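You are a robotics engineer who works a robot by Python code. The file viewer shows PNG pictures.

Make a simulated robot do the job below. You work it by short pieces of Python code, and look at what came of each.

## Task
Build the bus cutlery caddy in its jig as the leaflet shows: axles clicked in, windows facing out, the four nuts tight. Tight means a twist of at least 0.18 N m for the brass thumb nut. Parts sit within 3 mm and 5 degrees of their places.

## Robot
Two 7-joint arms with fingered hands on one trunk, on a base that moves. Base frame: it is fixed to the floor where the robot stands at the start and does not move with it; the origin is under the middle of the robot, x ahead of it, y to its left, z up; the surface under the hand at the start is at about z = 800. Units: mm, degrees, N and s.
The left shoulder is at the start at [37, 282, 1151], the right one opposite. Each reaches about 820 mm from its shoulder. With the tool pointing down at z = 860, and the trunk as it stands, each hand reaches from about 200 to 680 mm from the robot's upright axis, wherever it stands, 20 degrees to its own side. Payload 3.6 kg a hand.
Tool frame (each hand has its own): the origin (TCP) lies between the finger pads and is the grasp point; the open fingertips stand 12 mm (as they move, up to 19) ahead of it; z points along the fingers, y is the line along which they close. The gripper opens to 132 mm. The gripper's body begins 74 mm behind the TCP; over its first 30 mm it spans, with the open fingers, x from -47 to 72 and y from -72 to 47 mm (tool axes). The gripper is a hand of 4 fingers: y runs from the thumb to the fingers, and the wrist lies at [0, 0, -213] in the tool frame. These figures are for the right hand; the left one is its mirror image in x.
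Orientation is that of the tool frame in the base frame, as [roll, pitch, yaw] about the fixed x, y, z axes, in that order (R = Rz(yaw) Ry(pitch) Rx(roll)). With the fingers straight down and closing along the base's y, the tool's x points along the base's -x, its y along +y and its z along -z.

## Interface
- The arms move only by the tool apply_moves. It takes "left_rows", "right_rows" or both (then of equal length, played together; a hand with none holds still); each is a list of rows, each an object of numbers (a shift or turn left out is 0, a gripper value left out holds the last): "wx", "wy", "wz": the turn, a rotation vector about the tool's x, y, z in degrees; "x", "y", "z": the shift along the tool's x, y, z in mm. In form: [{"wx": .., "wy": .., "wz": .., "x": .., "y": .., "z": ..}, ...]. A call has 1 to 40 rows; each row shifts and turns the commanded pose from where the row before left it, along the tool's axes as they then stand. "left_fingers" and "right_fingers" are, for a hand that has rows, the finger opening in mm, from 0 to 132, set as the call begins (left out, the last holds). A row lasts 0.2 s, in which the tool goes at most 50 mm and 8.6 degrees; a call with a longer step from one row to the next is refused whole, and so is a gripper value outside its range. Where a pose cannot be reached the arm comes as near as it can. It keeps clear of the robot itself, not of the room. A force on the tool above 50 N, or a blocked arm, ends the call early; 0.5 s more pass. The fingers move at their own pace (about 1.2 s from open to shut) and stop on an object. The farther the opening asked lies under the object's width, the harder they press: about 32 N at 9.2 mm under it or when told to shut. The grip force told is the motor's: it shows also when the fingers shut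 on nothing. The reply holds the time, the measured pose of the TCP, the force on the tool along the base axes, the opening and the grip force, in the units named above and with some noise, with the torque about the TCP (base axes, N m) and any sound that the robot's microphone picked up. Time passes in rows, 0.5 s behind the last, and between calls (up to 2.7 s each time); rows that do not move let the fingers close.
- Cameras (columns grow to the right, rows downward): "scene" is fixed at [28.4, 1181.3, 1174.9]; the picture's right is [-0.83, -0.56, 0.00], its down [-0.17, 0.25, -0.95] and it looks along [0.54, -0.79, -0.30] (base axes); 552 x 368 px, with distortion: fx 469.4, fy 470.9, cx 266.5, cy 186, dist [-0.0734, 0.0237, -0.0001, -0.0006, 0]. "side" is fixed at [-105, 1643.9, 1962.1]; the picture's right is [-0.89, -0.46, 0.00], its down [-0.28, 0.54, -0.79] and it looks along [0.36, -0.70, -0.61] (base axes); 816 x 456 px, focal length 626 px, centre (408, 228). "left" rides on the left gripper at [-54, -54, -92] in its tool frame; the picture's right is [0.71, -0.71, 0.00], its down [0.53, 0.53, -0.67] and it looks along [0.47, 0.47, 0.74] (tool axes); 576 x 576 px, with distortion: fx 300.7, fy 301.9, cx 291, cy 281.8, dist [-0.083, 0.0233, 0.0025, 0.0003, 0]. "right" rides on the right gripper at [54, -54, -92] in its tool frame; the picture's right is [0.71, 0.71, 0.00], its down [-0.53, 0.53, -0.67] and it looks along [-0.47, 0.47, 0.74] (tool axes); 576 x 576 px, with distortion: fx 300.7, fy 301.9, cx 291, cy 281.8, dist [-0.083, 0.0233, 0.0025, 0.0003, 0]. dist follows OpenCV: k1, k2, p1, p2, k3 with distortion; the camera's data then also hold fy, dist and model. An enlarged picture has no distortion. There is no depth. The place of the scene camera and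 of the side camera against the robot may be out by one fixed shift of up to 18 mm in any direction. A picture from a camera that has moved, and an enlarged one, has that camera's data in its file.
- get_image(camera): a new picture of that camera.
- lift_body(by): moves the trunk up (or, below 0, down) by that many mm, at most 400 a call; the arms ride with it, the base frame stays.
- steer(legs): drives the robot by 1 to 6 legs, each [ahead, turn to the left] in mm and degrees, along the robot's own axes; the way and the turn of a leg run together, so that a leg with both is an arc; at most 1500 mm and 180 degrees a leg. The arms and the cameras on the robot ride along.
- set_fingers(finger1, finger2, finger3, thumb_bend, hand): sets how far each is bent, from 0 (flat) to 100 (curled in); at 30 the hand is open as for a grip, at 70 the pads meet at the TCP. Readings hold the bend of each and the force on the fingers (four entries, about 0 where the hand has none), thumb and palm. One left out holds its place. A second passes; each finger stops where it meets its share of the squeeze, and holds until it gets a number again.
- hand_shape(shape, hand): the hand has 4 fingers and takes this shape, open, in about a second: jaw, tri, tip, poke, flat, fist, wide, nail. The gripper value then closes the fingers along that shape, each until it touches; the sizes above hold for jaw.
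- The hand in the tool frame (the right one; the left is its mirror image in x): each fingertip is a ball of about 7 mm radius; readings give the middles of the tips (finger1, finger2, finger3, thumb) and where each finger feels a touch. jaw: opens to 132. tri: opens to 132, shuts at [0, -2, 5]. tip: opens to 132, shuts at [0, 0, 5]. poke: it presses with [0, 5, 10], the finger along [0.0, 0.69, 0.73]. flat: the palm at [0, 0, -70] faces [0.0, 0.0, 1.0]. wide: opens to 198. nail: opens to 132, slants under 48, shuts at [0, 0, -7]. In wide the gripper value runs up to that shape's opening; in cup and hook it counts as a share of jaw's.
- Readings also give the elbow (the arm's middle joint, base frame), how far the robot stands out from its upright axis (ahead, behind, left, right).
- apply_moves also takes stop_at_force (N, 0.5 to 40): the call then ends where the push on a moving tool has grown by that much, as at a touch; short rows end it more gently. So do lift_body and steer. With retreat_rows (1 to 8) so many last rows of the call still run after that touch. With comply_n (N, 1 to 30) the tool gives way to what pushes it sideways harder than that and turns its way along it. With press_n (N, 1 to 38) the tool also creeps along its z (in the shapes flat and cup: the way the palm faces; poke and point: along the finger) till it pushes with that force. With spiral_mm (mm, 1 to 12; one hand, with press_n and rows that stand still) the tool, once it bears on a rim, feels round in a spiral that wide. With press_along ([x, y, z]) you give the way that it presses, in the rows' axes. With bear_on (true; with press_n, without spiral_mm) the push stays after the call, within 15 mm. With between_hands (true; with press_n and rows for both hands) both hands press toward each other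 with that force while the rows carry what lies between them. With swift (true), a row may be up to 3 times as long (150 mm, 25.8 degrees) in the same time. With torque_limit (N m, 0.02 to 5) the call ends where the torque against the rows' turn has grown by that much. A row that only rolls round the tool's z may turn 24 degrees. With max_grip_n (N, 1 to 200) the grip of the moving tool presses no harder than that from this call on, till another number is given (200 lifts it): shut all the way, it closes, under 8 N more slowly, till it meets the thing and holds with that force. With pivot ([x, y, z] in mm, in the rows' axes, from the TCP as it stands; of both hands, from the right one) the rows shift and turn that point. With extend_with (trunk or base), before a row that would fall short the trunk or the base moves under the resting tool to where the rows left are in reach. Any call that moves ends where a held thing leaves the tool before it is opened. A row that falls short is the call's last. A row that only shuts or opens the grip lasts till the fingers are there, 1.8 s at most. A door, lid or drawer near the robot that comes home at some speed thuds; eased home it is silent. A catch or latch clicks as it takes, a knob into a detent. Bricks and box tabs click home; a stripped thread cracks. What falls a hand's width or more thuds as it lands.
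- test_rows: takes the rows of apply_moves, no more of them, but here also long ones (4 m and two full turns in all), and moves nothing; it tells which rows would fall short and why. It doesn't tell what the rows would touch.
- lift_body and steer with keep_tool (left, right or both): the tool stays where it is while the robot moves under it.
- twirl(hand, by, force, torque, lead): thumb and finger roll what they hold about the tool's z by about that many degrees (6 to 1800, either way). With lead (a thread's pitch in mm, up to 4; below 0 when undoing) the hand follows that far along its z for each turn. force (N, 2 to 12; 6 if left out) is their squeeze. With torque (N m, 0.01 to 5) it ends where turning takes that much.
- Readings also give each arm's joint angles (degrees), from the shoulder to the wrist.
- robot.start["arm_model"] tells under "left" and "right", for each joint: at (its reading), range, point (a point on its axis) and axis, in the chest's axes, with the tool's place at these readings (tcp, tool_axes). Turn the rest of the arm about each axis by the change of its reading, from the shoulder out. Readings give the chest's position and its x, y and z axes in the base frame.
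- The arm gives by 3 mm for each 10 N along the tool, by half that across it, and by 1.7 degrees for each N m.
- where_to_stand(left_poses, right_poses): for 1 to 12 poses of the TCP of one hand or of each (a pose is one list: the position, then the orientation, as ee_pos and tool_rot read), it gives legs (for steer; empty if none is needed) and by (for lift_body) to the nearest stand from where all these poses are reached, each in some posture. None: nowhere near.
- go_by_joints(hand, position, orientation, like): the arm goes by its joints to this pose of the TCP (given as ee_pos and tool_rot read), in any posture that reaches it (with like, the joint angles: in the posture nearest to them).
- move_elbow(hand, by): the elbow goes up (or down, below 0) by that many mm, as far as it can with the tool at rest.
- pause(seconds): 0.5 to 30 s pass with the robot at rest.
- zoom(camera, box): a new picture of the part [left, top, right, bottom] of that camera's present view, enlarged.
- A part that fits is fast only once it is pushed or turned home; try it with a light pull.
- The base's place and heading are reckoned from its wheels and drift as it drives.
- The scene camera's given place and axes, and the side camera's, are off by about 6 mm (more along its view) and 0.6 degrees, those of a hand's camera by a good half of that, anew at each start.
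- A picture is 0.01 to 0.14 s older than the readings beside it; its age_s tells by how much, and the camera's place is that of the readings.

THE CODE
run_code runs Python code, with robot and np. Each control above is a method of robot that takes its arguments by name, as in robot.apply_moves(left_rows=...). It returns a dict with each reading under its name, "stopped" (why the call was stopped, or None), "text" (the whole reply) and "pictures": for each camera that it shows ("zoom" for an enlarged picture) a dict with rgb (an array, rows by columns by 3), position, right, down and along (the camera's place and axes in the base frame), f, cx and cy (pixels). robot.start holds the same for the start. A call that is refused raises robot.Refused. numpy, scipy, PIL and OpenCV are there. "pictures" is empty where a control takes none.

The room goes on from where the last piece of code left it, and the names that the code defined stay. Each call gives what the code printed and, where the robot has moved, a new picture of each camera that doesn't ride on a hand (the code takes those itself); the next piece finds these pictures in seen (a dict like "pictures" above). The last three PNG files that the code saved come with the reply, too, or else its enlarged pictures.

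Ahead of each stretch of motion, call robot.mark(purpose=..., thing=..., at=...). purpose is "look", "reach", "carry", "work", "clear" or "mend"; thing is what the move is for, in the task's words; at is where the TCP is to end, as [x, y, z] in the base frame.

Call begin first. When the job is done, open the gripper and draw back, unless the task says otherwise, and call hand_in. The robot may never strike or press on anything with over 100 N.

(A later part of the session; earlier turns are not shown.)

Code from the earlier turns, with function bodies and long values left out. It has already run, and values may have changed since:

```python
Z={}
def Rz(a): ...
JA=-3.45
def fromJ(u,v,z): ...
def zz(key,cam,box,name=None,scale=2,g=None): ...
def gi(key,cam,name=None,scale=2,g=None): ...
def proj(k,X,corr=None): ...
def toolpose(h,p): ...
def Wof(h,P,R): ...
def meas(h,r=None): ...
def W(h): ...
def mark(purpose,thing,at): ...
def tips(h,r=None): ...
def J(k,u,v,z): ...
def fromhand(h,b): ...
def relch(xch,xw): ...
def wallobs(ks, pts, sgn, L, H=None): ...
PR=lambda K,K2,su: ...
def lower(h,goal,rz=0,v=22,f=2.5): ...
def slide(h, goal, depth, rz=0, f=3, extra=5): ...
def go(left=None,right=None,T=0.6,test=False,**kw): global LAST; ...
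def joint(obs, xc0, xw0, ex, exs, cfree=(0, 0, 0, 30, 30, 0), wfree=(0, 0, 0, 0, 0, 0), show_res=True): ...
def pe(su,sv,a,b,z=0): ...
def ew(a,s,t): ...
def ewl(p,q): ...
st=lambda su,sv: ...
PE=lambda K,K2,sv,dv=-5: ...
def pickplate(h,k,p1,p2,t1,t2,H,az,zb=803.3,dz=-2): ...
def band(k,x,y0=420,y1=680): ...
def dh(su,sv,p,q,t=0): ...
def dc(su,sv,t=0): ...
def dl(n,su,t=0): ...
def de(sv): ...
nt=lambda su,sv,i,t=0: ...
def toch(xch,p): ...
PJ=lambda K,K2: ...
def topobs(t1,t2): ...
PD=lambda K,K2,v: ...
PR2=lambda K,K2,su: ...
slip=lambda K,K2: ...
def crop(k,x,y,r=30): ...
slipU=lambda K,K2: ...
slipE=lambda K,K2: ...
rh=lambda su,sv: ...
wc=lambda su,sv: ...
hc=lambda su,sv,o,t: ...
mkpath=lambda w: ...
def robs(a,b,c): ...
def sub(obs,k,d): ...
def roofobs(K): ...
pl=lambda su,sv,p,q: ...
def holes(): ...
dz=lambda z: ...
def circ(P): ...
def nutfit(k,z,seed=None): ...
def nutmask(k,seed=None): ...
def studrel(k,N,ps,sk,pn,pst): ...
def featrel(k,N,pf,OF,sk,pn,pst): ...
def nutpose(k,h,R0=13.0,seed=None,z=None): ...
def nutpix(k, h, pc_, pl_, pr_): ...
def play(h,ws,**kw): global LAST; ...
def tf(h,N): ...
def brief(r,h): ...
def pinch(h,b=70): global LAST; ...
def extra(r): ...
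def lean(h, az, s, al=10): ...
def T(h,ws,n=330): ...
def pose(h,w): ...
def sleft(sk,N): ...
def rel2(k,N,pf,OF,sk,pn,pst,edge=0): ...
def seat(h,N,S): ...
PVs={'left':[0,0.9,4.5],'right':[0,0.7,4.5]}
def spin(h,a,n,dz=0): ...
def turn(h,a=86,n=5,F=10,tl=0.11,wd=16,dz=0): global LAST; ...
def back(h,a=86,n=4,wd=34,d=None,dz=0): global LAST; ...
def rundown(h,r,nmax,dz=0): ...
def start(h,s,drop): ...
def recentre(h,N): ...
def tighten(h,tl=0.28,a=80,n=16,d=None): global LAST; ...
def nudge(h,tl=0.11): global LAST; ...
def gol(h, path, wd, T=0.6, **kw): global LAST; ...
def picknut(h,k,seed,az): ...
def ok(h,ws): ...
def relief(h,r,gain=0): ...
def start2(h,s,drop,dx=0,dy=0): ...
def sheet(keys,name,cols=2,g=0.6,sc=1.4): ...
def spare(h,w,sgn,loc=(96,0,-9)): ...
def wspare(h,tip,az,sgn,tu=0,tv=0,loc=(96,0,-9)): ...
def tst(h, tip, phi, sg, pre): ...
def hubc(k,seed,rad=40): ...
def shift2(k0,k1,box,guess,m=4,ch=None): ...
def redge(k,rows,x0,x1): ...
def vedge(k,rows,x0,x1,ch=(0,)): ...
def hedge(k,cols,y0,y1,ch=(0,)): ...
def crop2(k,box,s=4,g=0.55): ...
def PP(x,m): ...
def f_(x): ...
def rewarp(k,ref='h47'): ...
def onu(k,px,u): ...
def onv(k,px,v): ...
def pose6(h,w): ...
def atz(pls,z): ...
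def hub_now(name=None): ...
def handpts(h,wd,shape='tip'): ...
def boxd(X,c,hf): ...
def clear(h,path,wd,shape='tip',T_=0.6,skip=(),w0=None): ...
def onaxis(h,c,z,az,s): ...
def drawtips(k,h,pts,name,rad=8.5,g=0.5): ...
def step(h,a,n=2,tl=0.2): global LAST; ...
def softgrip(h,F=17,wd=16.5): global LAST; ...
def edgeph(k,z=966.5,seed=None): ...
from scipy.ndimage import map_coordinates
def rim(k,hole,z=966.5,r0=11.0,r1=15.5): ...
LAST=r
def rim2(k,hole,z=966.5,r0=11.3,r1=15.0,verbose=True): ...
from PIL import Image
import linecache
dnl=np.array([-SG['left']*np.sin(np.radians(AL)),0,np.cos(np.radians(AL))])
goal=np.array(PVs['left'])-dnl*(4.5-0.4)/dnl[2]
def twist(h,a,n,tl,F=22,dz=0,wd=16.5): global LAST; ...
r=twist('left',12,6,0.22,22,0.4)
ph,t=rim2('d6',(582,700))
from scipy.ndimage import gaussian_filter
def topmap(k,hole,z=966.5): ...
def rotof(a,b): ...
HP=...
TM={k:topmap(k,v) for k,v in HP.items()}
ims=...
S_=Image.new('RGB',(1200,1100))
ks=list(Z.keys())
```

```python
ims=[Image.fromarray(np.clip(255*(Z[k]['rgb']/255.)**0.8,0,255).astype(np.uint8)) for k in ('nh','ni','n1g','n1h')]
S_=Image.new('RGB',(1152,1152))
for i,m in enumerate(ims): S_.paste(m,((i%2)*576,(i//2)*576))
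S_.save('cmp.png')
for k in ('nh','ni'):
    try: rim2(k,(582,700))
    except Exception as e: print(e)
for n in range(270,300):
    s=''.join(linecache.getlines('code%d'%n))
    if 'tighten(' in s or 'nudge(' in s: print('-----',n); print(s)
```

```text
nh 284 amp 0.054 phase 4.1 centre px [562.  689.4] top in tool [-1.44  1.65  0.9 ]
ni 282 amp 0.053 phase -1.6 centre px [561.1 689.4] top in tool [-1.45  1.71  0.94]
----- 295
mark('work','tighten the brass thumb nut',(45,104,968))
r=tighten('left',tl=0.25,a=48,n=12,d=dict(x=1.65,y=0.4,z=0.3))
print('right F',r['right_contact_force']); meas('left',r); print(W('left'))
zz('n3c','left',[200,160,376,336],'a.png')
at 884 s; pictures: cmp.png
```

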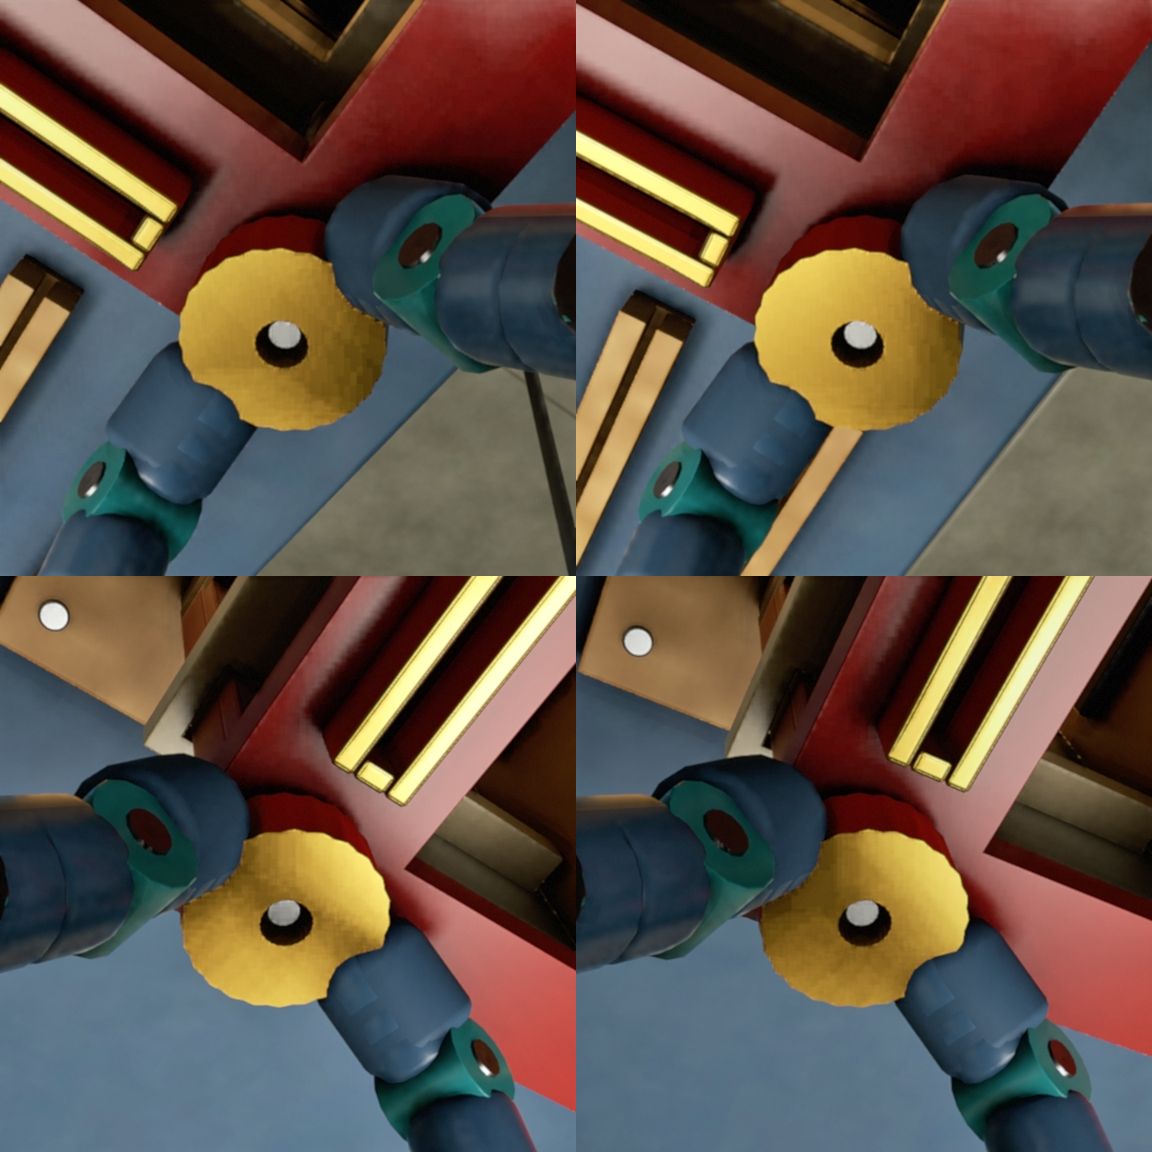

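```python
zz('d7','scene',[275,115,365,175]);
zz('d8','scene',[330,110,410,170]);
print(r['right_contact_force'],r['right_moment'],r['right_finger forces'],r.get('right_touch'))
print(r['text'])
```

```text
[-0.7, 0.2, -0.2] [-0.02, 0.02, -0.02] [0.0, 0.1, 0.1, 0.0, 0.1, 0.1] None
time: 883.7
left_ee_pos: [421.8, 432.8, 966.4]
left_tool_rot: [-179.8, 10.1, -162.8]
left_contact_force: [0.7, -0.1, -0.9]
left_mean force: [0.81, -0.25, 0.27]
left_moment: [-0.01, -0.01, -0.01]
left_grip_width: 22.0
left_grasp_force: 20.7
left_shape: tip
left_bend: [28.0, 68.0, 28.0, 64.0]
left_finger forces: [0.0, 15.5, 0.0, 0.0, 15.3, 0.0]
left_fingertips: [[-74.6, 0.2, 3.6], [0.4, 12.8, 2.0], [74.8, 0.1, 3.8], [-0.1, -11.6, 3.6]]
left_touch: [-, [0.4, 11.9, 2.8], -, [-0.3, -12.3, 3.5]]
left_joint angles: [81.7, 13.3, -103.8, 115.5, -120.7, 74.2, 45.4]
left_elbow: [470.6, 669.8, 1299.1]
right_ee_pos: [446.5, 254.7, 969.3]
right_tool_rot: [180.0, -0.1, -93.4]
right_contact_force: [-0.7, 0.2, -0.2]
right_mean force: [-0.14, -0.23, -0.05]
right_moment: [-0.02, 0.02, -0.02]
right_grip_width: 71.8
right_grasp_force: 0.0
right_shape: tip
right_bend: [7.0, 48.0, 9.0, 48.0]
right_finger forces: [0.0, 0.1, 0.1, 0.0, 0.1, 0.1]
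right_fingertips: [[94.3, -0.4, -6.8], [0.1, 43.4, 5.1], [-92.2, -1.3, -5.8], [0.1, -42.8, 5.4]]
right_joint angles: [64.9, 45.8, -95.3, 130.6, 58.1, -74.7, -64.9]
right_elbow: [522.2, -8.8, 1277.0]
left joints allow a turn about the tool's z of: [130.0, -170.0]
trunk travel left (down, up): [-620.0, 56.0]
robot x, y, heading: [167.7, 376.6, 8.8]
stands out: [415.0, 261.0, 346.0, 505.0]
chest position: [168.2, 377.0, 1344.4]
chest axes: [[0.9894, 0.1454, -0.0017], [-0.1454, 0.9894, -0.0001], [0.0016, 0.0003, 1.0]]
at 884 s; pictures: 1510_zoom.png, 1511_zoom.png
```

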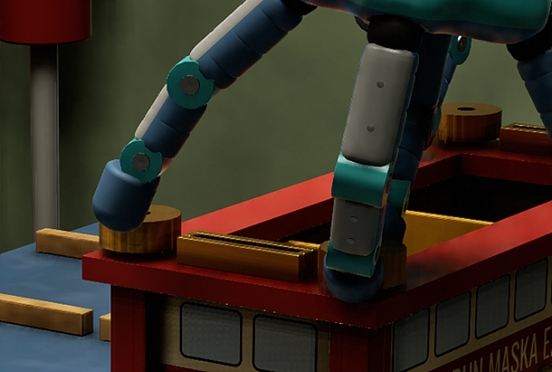

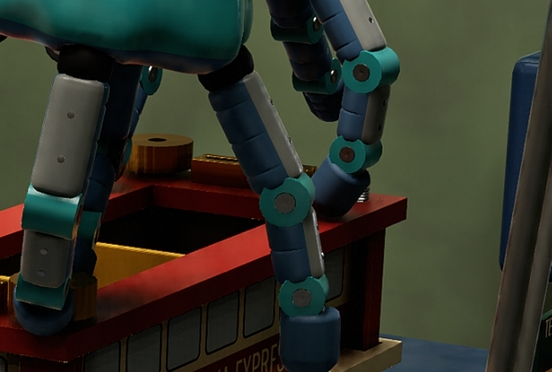

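```python
rows=spin('left',-26,2)
r=robot.apply_moves(left_rows=[{'x':float(-dnl[0]*1.3),'z':float(-dnl[2]*1.3)}]+rows,left_fingers=31,pivot=PVs['left'],swift=True); brief(r,'left')
meas('left',r); print(W('left'))
zz('e1','left',[200,160,376,336]); ph,t=rim2('e1',(582,690)); print(t-goal)
```

```text
t 884.8 F [ 0.9  0.5 -0.5] Mz 0.01 w 29.3 g 0.1 spare [-75.3   2.9  76.1   3. ] yaw -136.6 z 967.6 []
[-40.2  106.7  968.11   1.99  -6.55  -7.07]
e1 205 amp 0.049 phase 1.1 centre px [580.7 691. ] top in tool [-0.01  1.43  1.81]
[0.71 0.53 1.41]
at 885 s; pictures: scene, side, 1514_zoom.png
```

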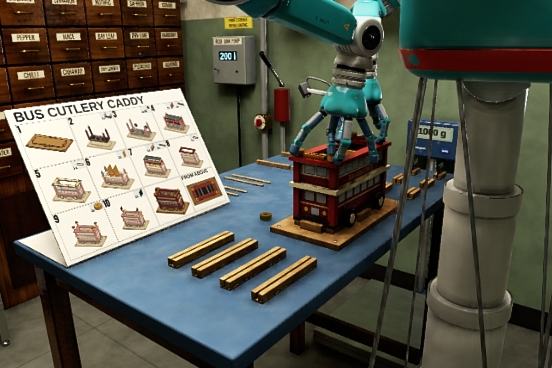

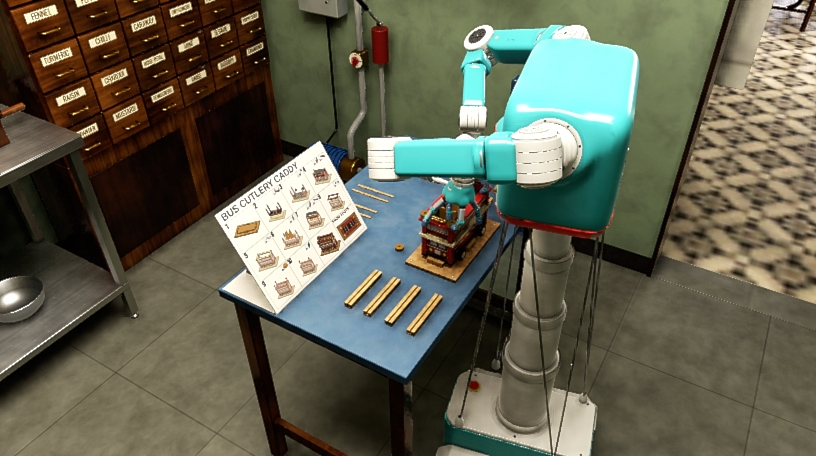

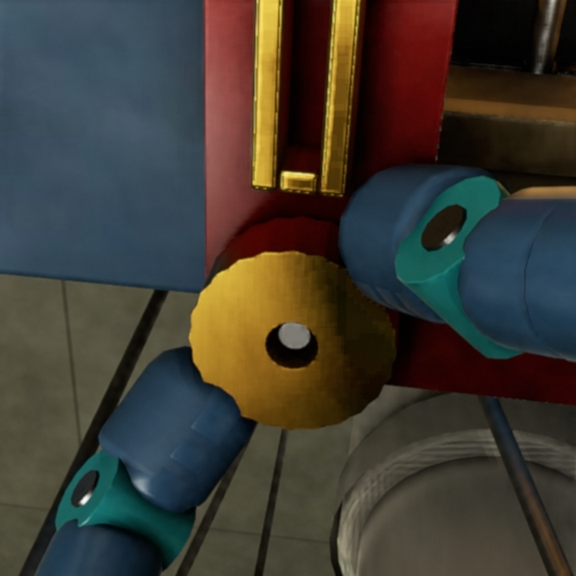

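```python
def chk(k,h,seed=(582,696)):
    box=[200,160,376,336] if h=='left' else [200,170,376,346]
    meas(h,LAST); zz(k,h,box); ph,t=rim2(k,seed); print('   W',W(h)); return ph,t
r=robot.apply_moves(left_rows=[{'x':float(dnl[0]*0.8),'z':float(dnl[2]*0.8)}],left_fingers=16.5,max_grip_n=17); LAST=r; brief(r,'left'); tips('left',r)
chk('e2','left')
r=twist('left',8,2,0.22,17)
chk('e3','left');
```

```text
t 885.5 F [ 0.8  1.  -0.4] Mz 0.01 w 20.1 g 15.8 spare [-95.8  -8.6  95.4  -8. ] yaw -136.8 z 966.6 []
tips [[-95.8, -0.2, -8.6], [-0.3, 15.3, 4.3], [95.4, -0.4, -8.0], [0.4, -15.3, 5.2]] forces [0.0, 4.0, 0.1, 0.0, 4.0, 0.0] bend [6.0, 65.0, 6.0, 64.0] {'left_touch': [None, [0.7, 12.9, 3.1], None, [1.2, -11.6, 4.0]]}
e2 182 amp 0.051 phase 1.6 centre px [579.3 695.1] top in tool [0.41 1.97 2.23]
   W [-39.24 105.74 968.24   1.99  -6.78  -7.1 ]
t 886.8 F [3.1 2.7 1.6] Mz 0.05 w 18.1 g 6.5 spare [-79.7   3.   83.6   0.8] yaw -144.5 z 968.3 []
   M [0.0, -0.03, 0.05] ff [0.0, 5.7, 0.1, 0.1, 6.3, 0.0] [None, [0.1, 11.4, 2.9], None, [0.3, -11.8, 3.3]] [[0.0, 12.5, 3.5], [-0.4, -12.0, 3.3]]
code332:18: RuntimeWarning: Mean of empty slice.
  zc=(e[g]*np.exp(24j*A[g])).mean(); ph=np.degrees(np.angle(zc))/24
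code332:19: RuntimeWarning: divide by zero encountered in scalar divide
  cz=Z[k]['position'][2]; zt=cz-(cz-z)*13.15/b[0]
code13:5: RuntimeWarning: invalid value encountered in matmul
  def toJ(X): return Rz(-JA)@(np.asarray(X,float)-JC)
e3 0 amp nan phase nan centre px [ 917.3 1088.1] top in tool [nan nan nan]
   W [-37.54 107.05 966.55  -5.76  -7.73  -6.31]
at 887 s; pictures: scene, side, 1518_zoom.png, 1521_zoom.png
```

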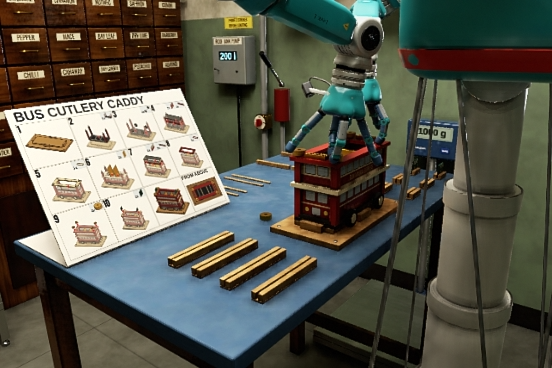

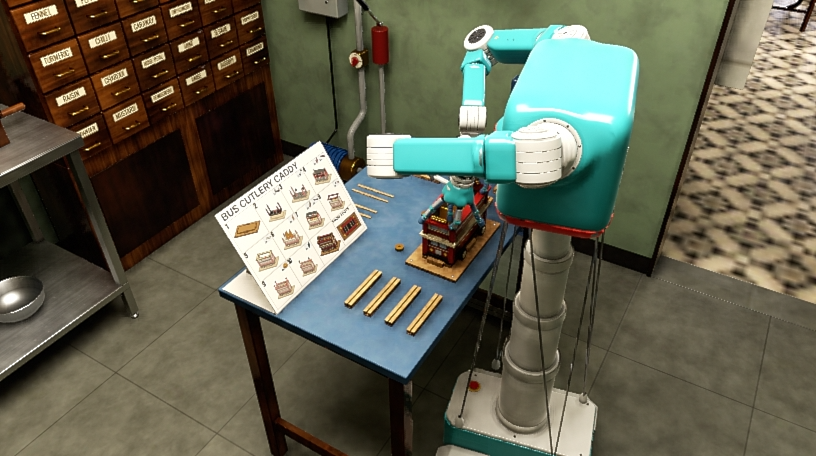

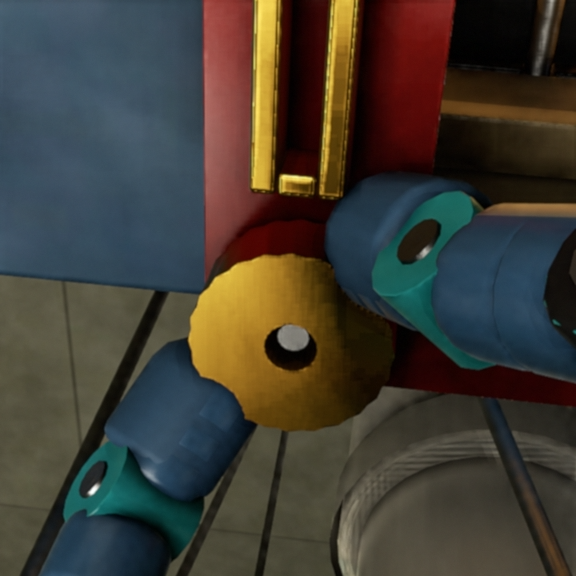

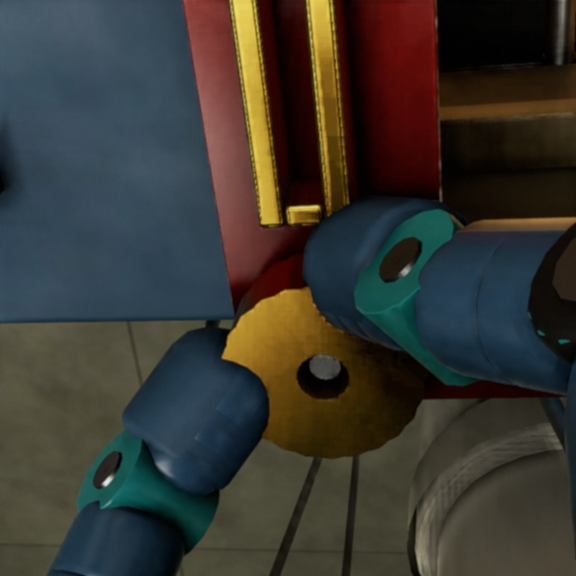

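```python
print(r['right_contact_force'],r['right_mean force'],r['right_moment'],r['right_finger forces'],r['left_mean force'])
zz('e4','scene',[275,115,365,175]);
zz('e5','scene',[270,160,400,245]);
zz('e6','side',[395,165,515,285]);
```

```text
[-0.1, -0.6, -0.3] [0.23, -0.57, -0.35] [-0.01, -0.02, -0.01] [0.1, 0.0, 0.0, 0.0, 0.0, 0.0] [3.29, 3.31, 1.64]
at 887 s; pictures: 1523_zoom.png, 1524_zoom.png, 1525_zoom.png
```

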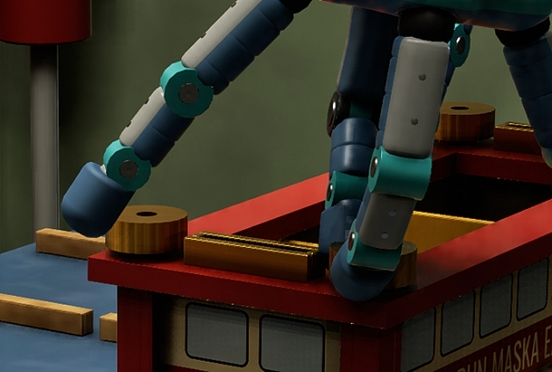

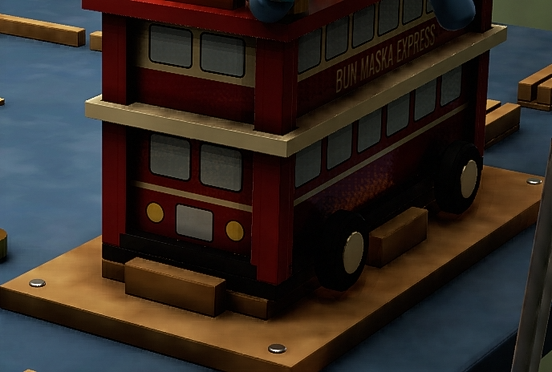

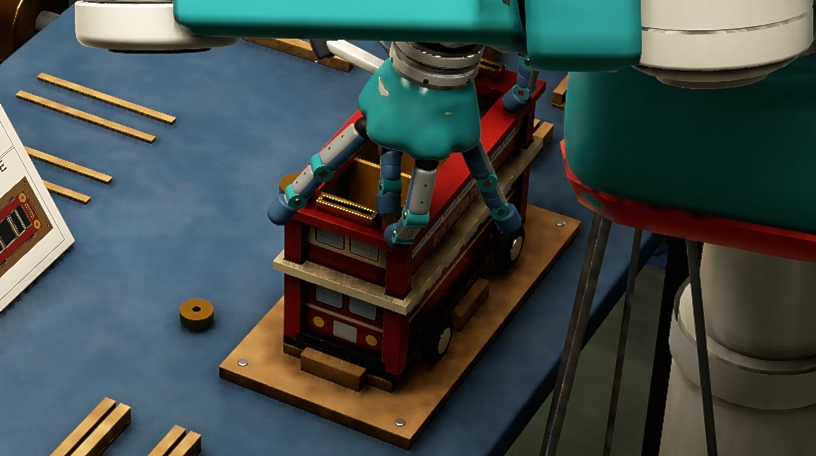

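```python
w=W('left'); mark('mend','near front brass thumb nut',(-42,104,998))
r=robot.apply_moves(left_rows=[{}],left_fingers=34); brief(r,'left')
path=[(tuple(w+np.array([0,0,16,0,0,0])),50),((-42,104,998,0,0,0),60)]
r=go(left=path)
r=robot.hand_shape(shape='jaw',hand='left'); brief(r,'left'); meas('left',r)
zz('f1','left',[200,160,376,336]);
```

```text
t 888.9 F [ 0.3 -0.8  1.4] Mz -0.05 w 34.6 g 0.1 spare [-88.5  -2.6  92.3  -7.4] yaw -144.7 z 966.9 []
t 891.0 stopped None
left W[-45.26 104.25 997.74  -0.23   0.04   0.09] err[-3.26  0.25 -0.26 -0.23  0.04  0.09] F[ 0.59  0.14 -0.3 ] M[-0.    0.01  0.03] w 34.7 g 0.1 q[  79   19  -94  116 -109   75   58]
left joints allow a turn about the tool's z of: [240.0, -140.0]
t 891.9 F [ 0.1  0.3 -0.7] Mz 0.02 w 126.9 g 0.0 spare [-74.8   4.6  68.9   7.3] yaw -139.0 z 998.9 []
at 892 s; pictures: scene, side, 1532_zoom.png
```

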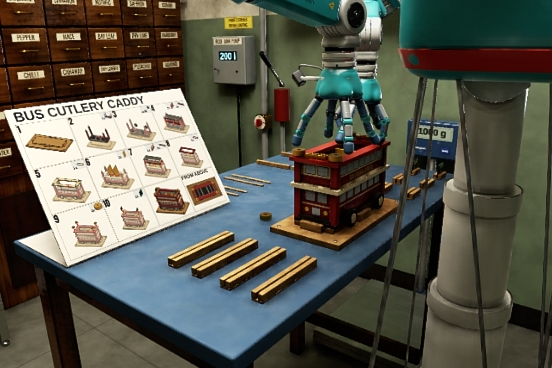

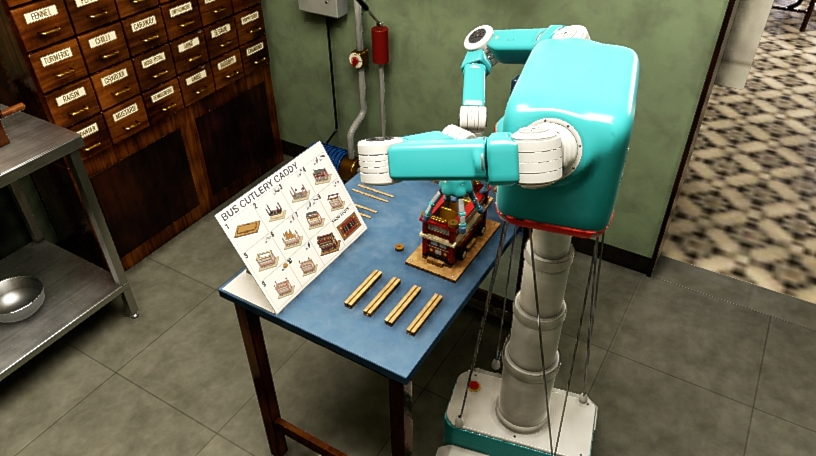

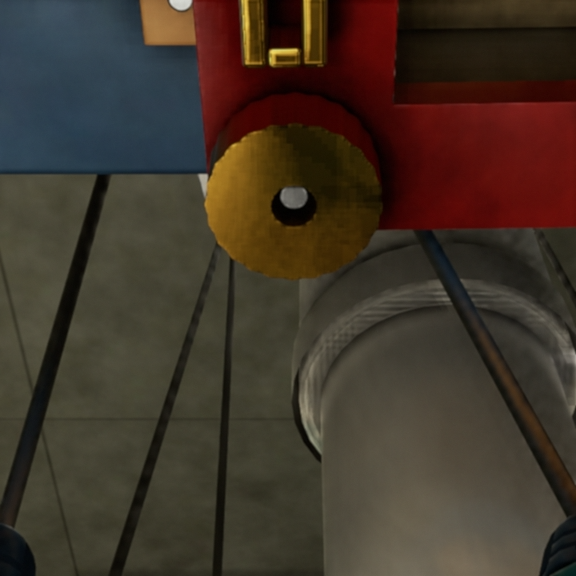

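```python
def rim3(k,hole,z=966.5,r0=11.3,r1=15.0,verbose=True,R0=13.15):
    im=Z[k]['rgb'].astype(float); s=(im[...,1]+4)/(im[...,2]+8)   # brass against red, blue and grey
    s=np.log(gaussian_filter(im[...,1],0.6)+4)-np.log(gaussian_filter(im[...,2],0.6)+8); s2=im[...,1]-im[...,2]
    c=J(k,*hole,z); A=np.radians(np.arange(0,360,1.)); rs=np.arange(r0,r1,0.02)
    for it in range(3):
        p0=proj(k,np.array([fromJ(c[0]+rs[0]*np.cos(a),c[1]+rs[0]*np.sin(a),z) for a in A])); p1=proj(k,np.array([fromJ(c[0]+rs[-1]*np.cos(a),c[1]+rs[-1]*np.sin(a),z) for a in A]))
        out=[]; t=np.linspace(0,1,len(rs))[:,None]
        for a,b in zip(p0,p1):
            p=(a*(1-t)+b*t-0.5)/2; v=map_coordinates(gaussian_filter(s2,0.7) if False else s2,[p[:,1],p[:,0]],order=1); hi=v[:25].mean(); lo=v[-25:].mean()
            if hi-lo<16: out.append(np.nan); continue
            out.append(rs[0]+0.02*np.sum(v>(hi+lo)/2))
        rr=np.array(out); g=np.isfinite(rr); X=np.c_[np.ones(360),np.cos(A),np.sin(A)]
        for _ in range(8):
            b=np.linalg.lstsq(X[g],rr[g],rcond=None)[0]; e=rr-X@b; g=np.isfinite(rr)&(np.abs(np.nan_to_num(e,nan=9))<max(0.28,1.3*np.nanstd(e[g])))
        c=c+np.array([b[1],b[2],0])
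    zc=(e[g]*np.exp(24j*A[g])).mean(); ph=np.degrees(np.angle(zc))/24
    cz=Z[k]['position'][2]; zt=cz-(cz-z)*R0/b[0]
    pc=proj(k,fromJ(*c)); N=J(k,*pc,zt); hh=Z[k]['cam']; P,R=toolpose(hh,Z[k]); t=R.T@(fromJ(*N)-P)
    if verbose: print(k,g.sum(),'amp %.3f phase %.1f'%(abs(zc),ph),'centre px',pc.round(1),'top in tool',t.round(2),'J',N.round(1))
    return ph,t
for k,hp in (('c6',(601,699)),('d1',(589,626)),('d2',(579,691)),('e1',(580,691)),('e2',(579,695)),('f1',(588,412))): rim3(k,hp)
print(W('left'))
```

```text
c6 345 amp 0.060 phase -7.4 centre px [601.6 699.2] top in tool [0.82 0.36 0.77] J [ 43.6 106.  966.8]
d1 317 amp 0.050 phase -0.7 centre px [589.4 626.3] top in tool [ 1.58  2.28 11.06] J [-38.6 107.2 965.6]
d2 318 amp 0.057 phase -0.9 centre px [579.3 690.9] top in tool [-0.49  1.04  1.05] J [-38.4 107.9 966.5]
e1 262 amp 0.054 phase 1.1 centre px [582.3 691.3] top in tool [-0.12  1.16  1.45] J [-40.8 107.8 966.7]
e2 235 amp 0.053 phase 1.8 centre px [579.5 695.1] top in tool [0.43 1.97 2.27] J [-40.7 107.1 966. ]
f1 351 amp 0.058 phase -1.6 centre px [586.7 411.9] top in tool [-1.66 -0.53 32.06] J [-43.5 105.2 965.7]
[-45.07 104.41 997.77  -0.27  -0.01   0.02]
at 892 s; pictures: none, as the robot has not moved
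```

```python
ph,t=rim3('f1',(588,412),verbose=False)
goalj=np.array([0,0.9,1.6]); d=t-goalj
mark('reach','near front brass thumb nut',(-43.5,105,968))
zs=np.array([1.5,2.5,3.5,4.5,5,4.5,2.5]); zs=zs/zs.sum()*(d[2]-6)
rows=[{'z':float(z)} for z in zs]
for i in (0,1): rows[i]['x']=float(d[0]/2); rows[i]['y']=float(d[1]/2)
for i in (2,3,4): rows[i]['wz']=-5.5/3
r=robot.apply_moves(left_rows=rows,left_fingers=33); LAST=r; brief(r,'left'); tips('left',r)
def chk(k,h,seed=(582,696)):
    box=[200,160,376,336] if h=='left' else [200,170,376,346]
    meas(h,LAST); zz(k,h,box)
    try: out=rim3(k,seed)
    except Exception as e: print('fit failed',e); out=None
    print('   W',W(h)); return out
chk('f2','left',(580,630));
```

```text
t 893.8 F [ 0.2  0.4 -0.3] Mz 0.0 w 38.6 g 7.8 spare [-18.6   3.   19.8   3.7] yaw -133.6 z 974.7 []
tips [[-18.6, 0.1, 3.0], [0.0, 19.0, 4.0], [19.8, 0.1, 3.7], [0.1, -25.9, 4.1]] forces [0.1, 0.1, 0.1, 0.0, 0.1, 0.1] bend [63.0, 63.0, 63.0, 57.0] {}
f2 113 amp 0.064 phase -1.2 centre px [578.  636.9] top in tool [-0.21  1.53  7.44] J [-43.9 105.1 967.1]
   W [-42.82 103.95 974.51   5.1    0.23  -0.02]
at 894 s; pictures: scene, side, 1536_zoom.png
```

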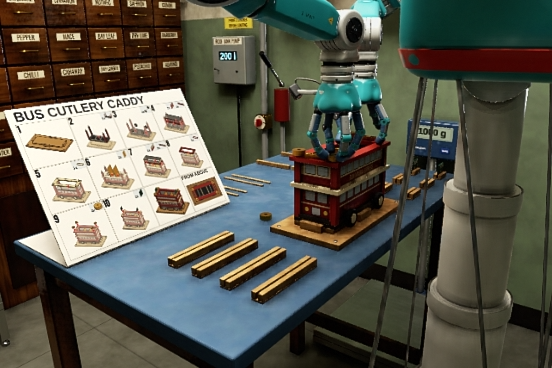

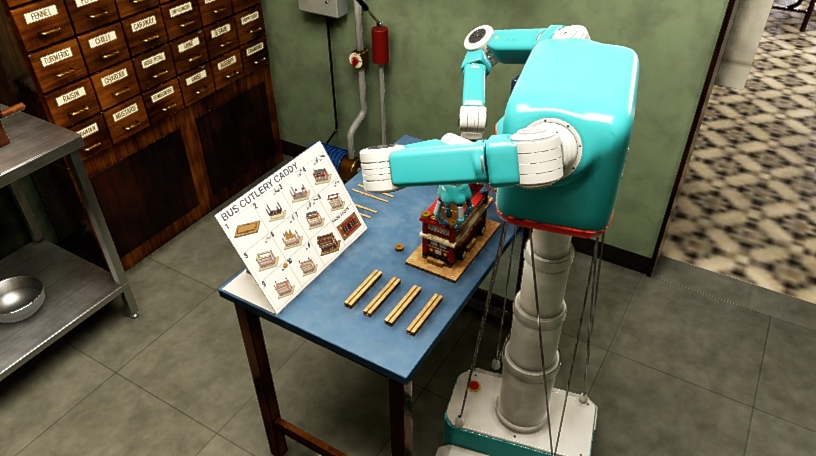

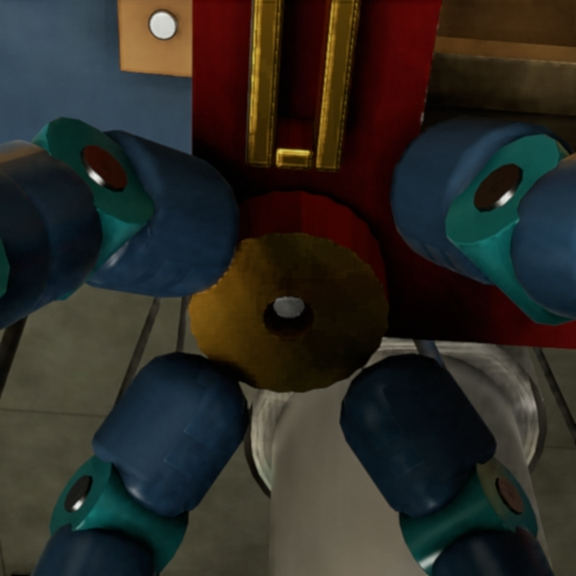

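```python
r=robot.apply_moves(left_rows=[{}]); LAST=r; brief(r,'left'); tips('left',r)
chk('f3','left',(580,630));
```

```text
t 894.5 F [ 0.2 -0.9  0.5] Mz -0.01 w 32.5 g 0.0 spare [-24.1   5.9  23.5   5.4] yaw -133.6 z 973.0 []
tips [[-24.1, 0.4, 5.9], [0.3, 23.6, 5.8], [23.5, 0.4, 5.4], [0.3, -23.5, 6.5]] forces [0.0, 0.0, 0.0, 0.0, 0.0, 0.0] bend [59.0, 59.0, 59.0, 60.0] {}
f3 190 amp 0.068 phase -1.3 centre px [583.3 638.4] top in tool [0.1  1.35 7.39] J [-43.9 105.  966.9]
   W [-42.81 104.2  974.28   5.13   0.23  -0.01]
at 895 s; pictures: scene, side, 1540_zoom.png
```

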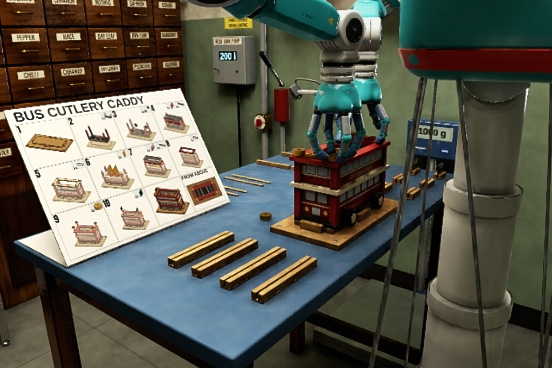

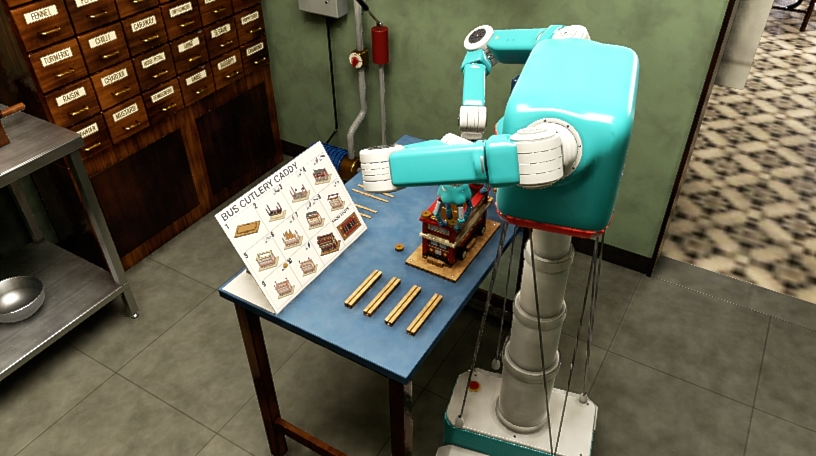

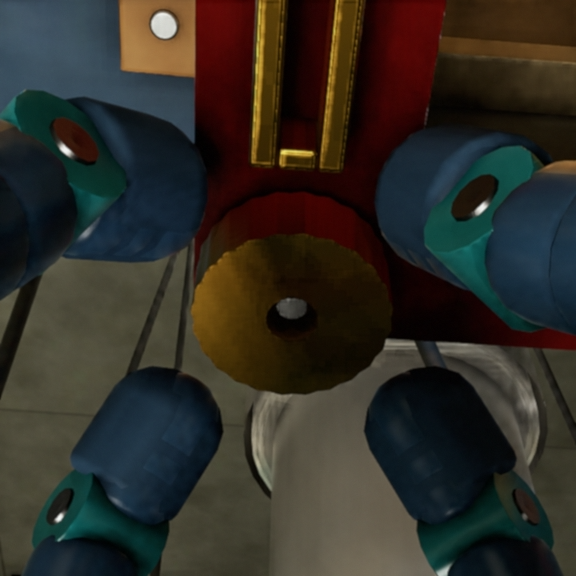

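```python
h='left'; mark('work','near front brass thumb nut',(-43.5,105,968))
r=robot.apply_moves(left_rows=[{'y':0.4,'z':3.0},{'z':2.4}],stop_at_force=3); LAST=r; brief(r,h)
if not extra(r) and r['left_contact_force'][2]<4:
    r=robot.apply_moves(left_rows=[{},{'z':0.5}],left_fingers=22.5,max_grip_n=14); LAST=r; brief(r,h); tips(h,r)
chk('f4','left',(583,695));
```

```text
t 895.4 F [ 0.1 -0.2 -0.3] Mz -0.04 w 31.9 g 0.0 spare [-23.4   5.7  23.7   6.4] yaw -133.6 z 967.9 []
t 896.5 F [ 0.3 -0.1  0.6] Mz 0.06 w 24.1 g 5.5 spare [-17.9   4.7  17.    4. ] yaw -133.7 z 967.8 []
tips [[-17.9, -0.7, 4.7], [0.1, 17.3, 4.0], [17.0, -0.1, 4.0], [-0.2, -17.0, 5.5]] forces [5.6, 4.8, 4.9, 0.0, 5.1, 0.0] bend [64.0, 64.0, 64.0, 63.0] {'left_touch': [[-14.4, -0.8, 5.2], [-1.3, 12.9, 4.1], [12.2, 1.7, 4.1], [0.8, -12.7, 5.0]]}
f4 166 amp 0.047 phase -0.7 centre px [578.5 690.3] top in tool [-0.05  1.58  1.95] J [-43.2 104.8 966.5]
   W [-41.99 103.79 968.49   5.15   0.16   0.  ]
at 897 s; pictures: scene, side, 1545_zoom.png
```

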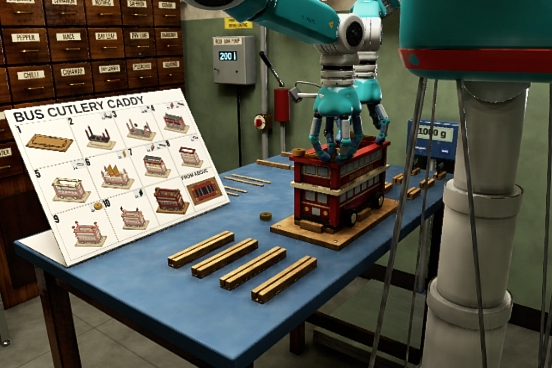

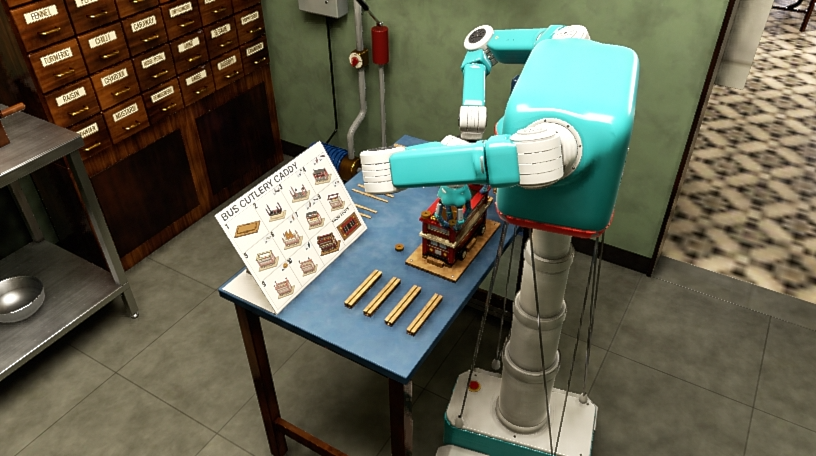

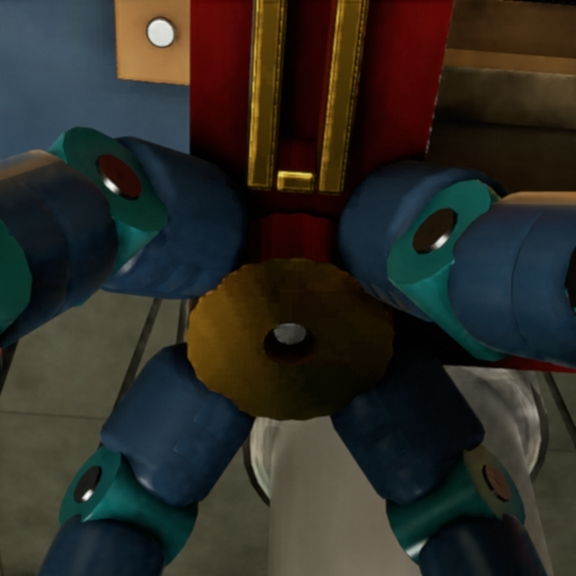

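```python
def jturn(h,a,n,tl,hold=2):
    global LAST
    r=robot.apply_moves(**{h+'_rows':[{'wz':a/n} for _ in range(n)]+[{}]*hold},torque_limit=tl,pivot=PVs[h]); LAST=r; brief(r,h); jinfo(h,r); return r
def jinfo(h,r):
    t=np.array(r[h+'_fingertips']); print('   M',r[h+'_moment'],'meanF',r.get(h+'_mean force'),'ff',r[h+'_finger forces'],'tip r',np.hypot(t[:,0],t[:,1]).round(1),'z',t[:,2])
r=robot.apply_moves(left_rows=[{'z':0.4}],left_fingers=18.5,max_grip_n=11); LAST=r; brief(r,h); jinfo(h,r)
if not extra(r) and np.linalg.norm(r['left_contact_force'])<4:
    r=jturn('left',8,2,0.2)
chk('f5','left',(580,695));
```

```text
t 896.9 F [ 0.1 -0.4  0.3] Mz 0.11 w 24.2 g 11.3 spare [-16.5   3.9  16.3   4.4] yaw -133.5 z 967.6 []
   M [0.01, 0.02, 0.11] meanF None ff [8.5, 7.9, 7.9, 0.0, 8.6, 0.0] tip r [16.5 17.3 16.3 17. ] z [3.9 4.  4.4 4.3]
t 897.8 F [-1.  -0.1  2.7] Mz 0.16 w 24.9 g 11.2 spare [-18.6   4.1  16.3   4.4] yaw -141.2 z 967.3 []
   M [0.03, 0.02, 0.16] meanF [-0.48, 0.28, 1.18] ff [10.6, 10.4, 8.7, 0.0, 7.9, 0.1] tip r [18.6 17.3 16.3 17. ] z [4.1 4.  4.4 4.3]
f5 171 amp 0.065 phase -2.0 centre px [573.2 688.4] top in tool [-0.71  1.39  1.41] J [-43.  105.1 965.3]
   W [-42.59 103.59 966.67  -2.56  -0.22   0.09]
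at 898 s; pictures: scene, side, 1550_zoom.png
```

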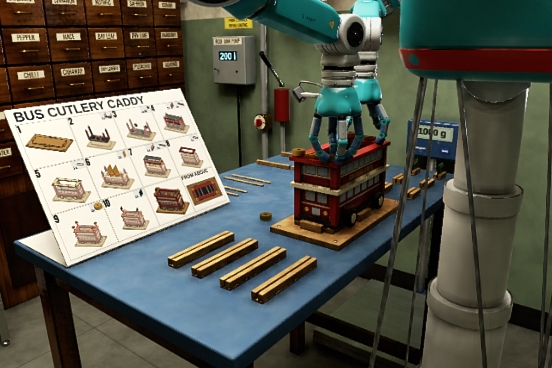

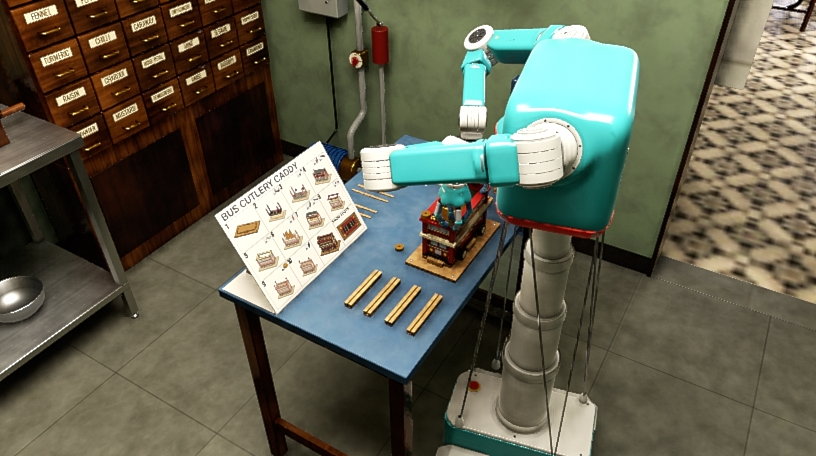

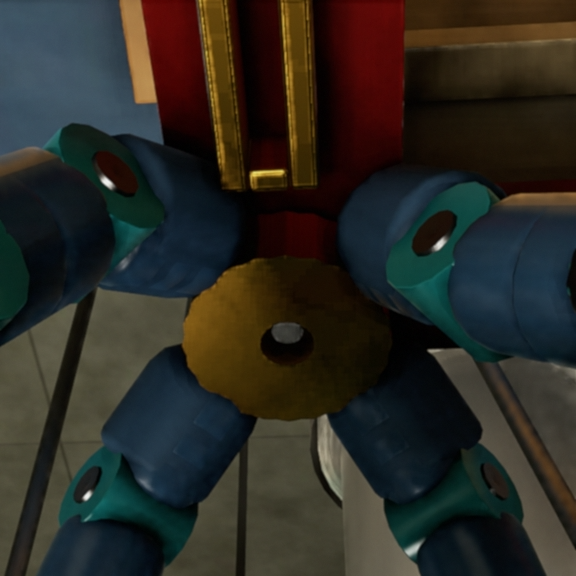

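```python
r=robot.apply_moves(left_rows=[{},{}],max_grip_n=18); LAST=r; brief(r,h); jinfo(h,r); print(r['left_touch'])
chk('f6','left',(576,692));
```

```text
t 898.6 F [-3.  -1.3  1.3] Mz 0.14 w 24.8 g 17.8 spare [-18.6   4.1  14.8   4.3] yaw -141.2 z 966.8 []
   M [0.0, -0.02, 0.14] meanF [-1.87, -0.65, 1.15] ff [17.2, 16.8, 14.2, 0.1, 13.0, 0.1] tip r [18.6 17.3 14.8 16.1] z [4.1 4.  4.3 4.2]
[[-14.2, 1.8, 4.1], [-1.0, 13.1, 4.8], [11.3, -0.7, 3.5], [-0.2, -12.8, 4.9]]
f6 130 amp 0.055 phase -2.3 centre px [566.3 689.3] top in tool [-1.2   1.5   0.98] J [-42.8 105.2 965.4]
   W [-42.63 103.24 966.43  -2.52  -0.26   0.07]
at 899 s; pictures: scene, side, 1554_zoom.png
```

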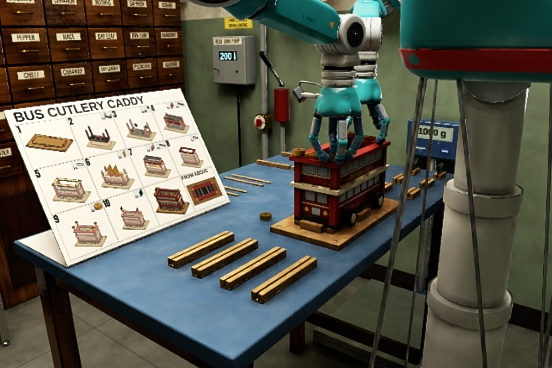

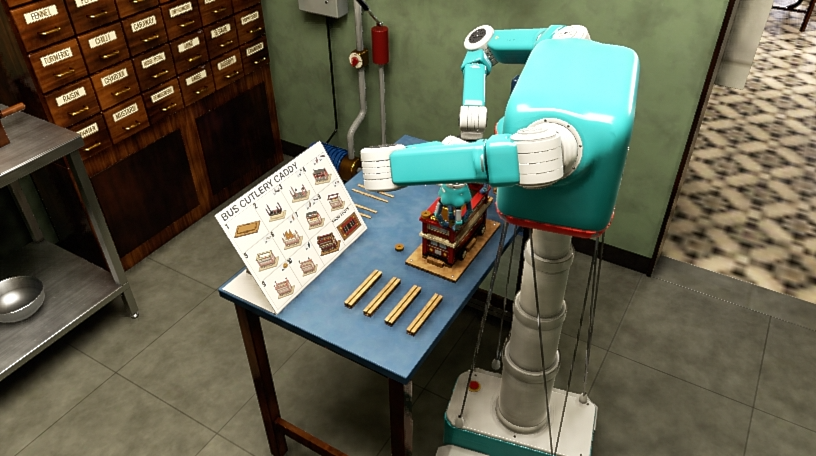

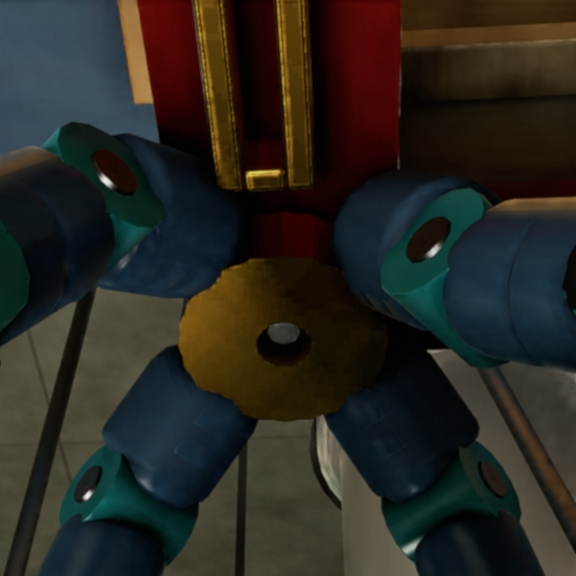

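```python
r=jturn('left',5,3,0.12); print(r['left_touch'])
chk('f7','left',(570,692));
```

```text
t 899.7 F [-1.1 -1.8  0.9] Mz 0.02 w 23.7 g 18.0 spare [-16.2   3.7  12.    3.6] yaw -146.6 z 967.2 []
   M [-0.01, -0.07, 0.02] meanF [-0.84, 0.03, 0.71] ff [16.2, 14.8, 12.8, 0.0, 11.9, 0.0] tip r [16.2 14.6 12.  13.9] z [3.7 3.8 3.6 2.9]
[[-14.0, 0.3, 4.8], [-1.8, 12.8, 3.1], [10.6, -1.1, 2.7], [-0.5, -11.7, 2.8]]
f7 99 amp 0.066 phase -1.0 centre px [562.  681.8] top in tool [-1.74  1.34  1.14] J [-41.6 105.3 965.6]
   W [-42.21 103.16 966.77  -8.02  -0.09   0.01]
at 900 s; pictures: scene, side, 1558_zoom.png
```

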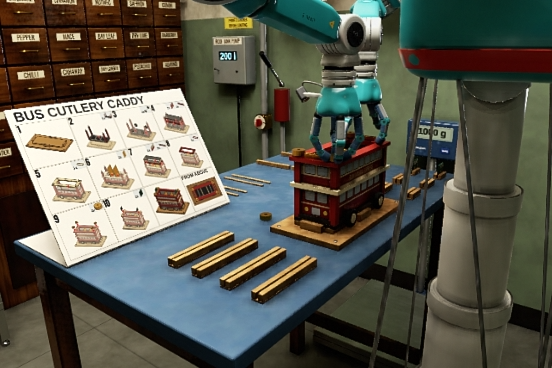

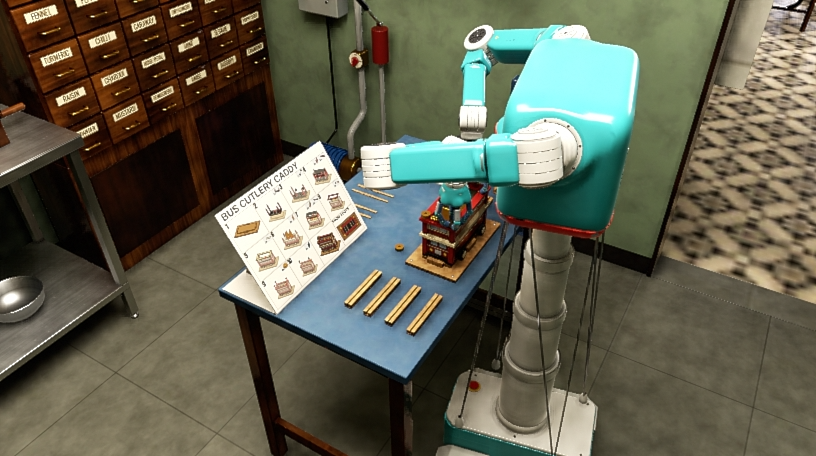

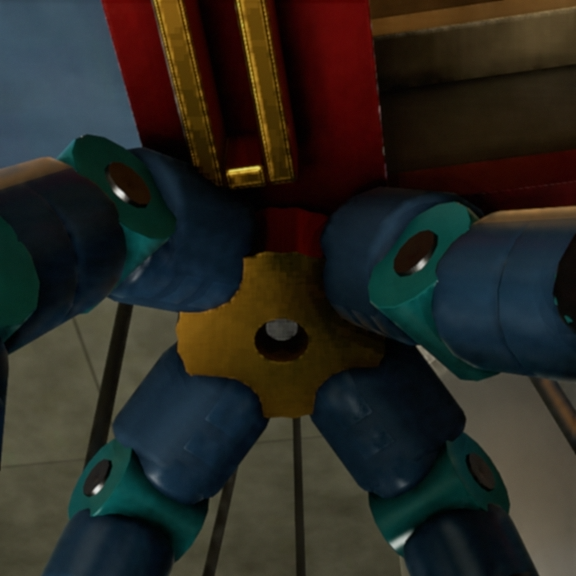

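```python
gi('f8','left','a.png',scale=2,g=0.7)
print(proj('f8',fromJ(41,106,966.5)))
```

```text
[461.93 -10.82]
at 900 s; pictures: a.png
```

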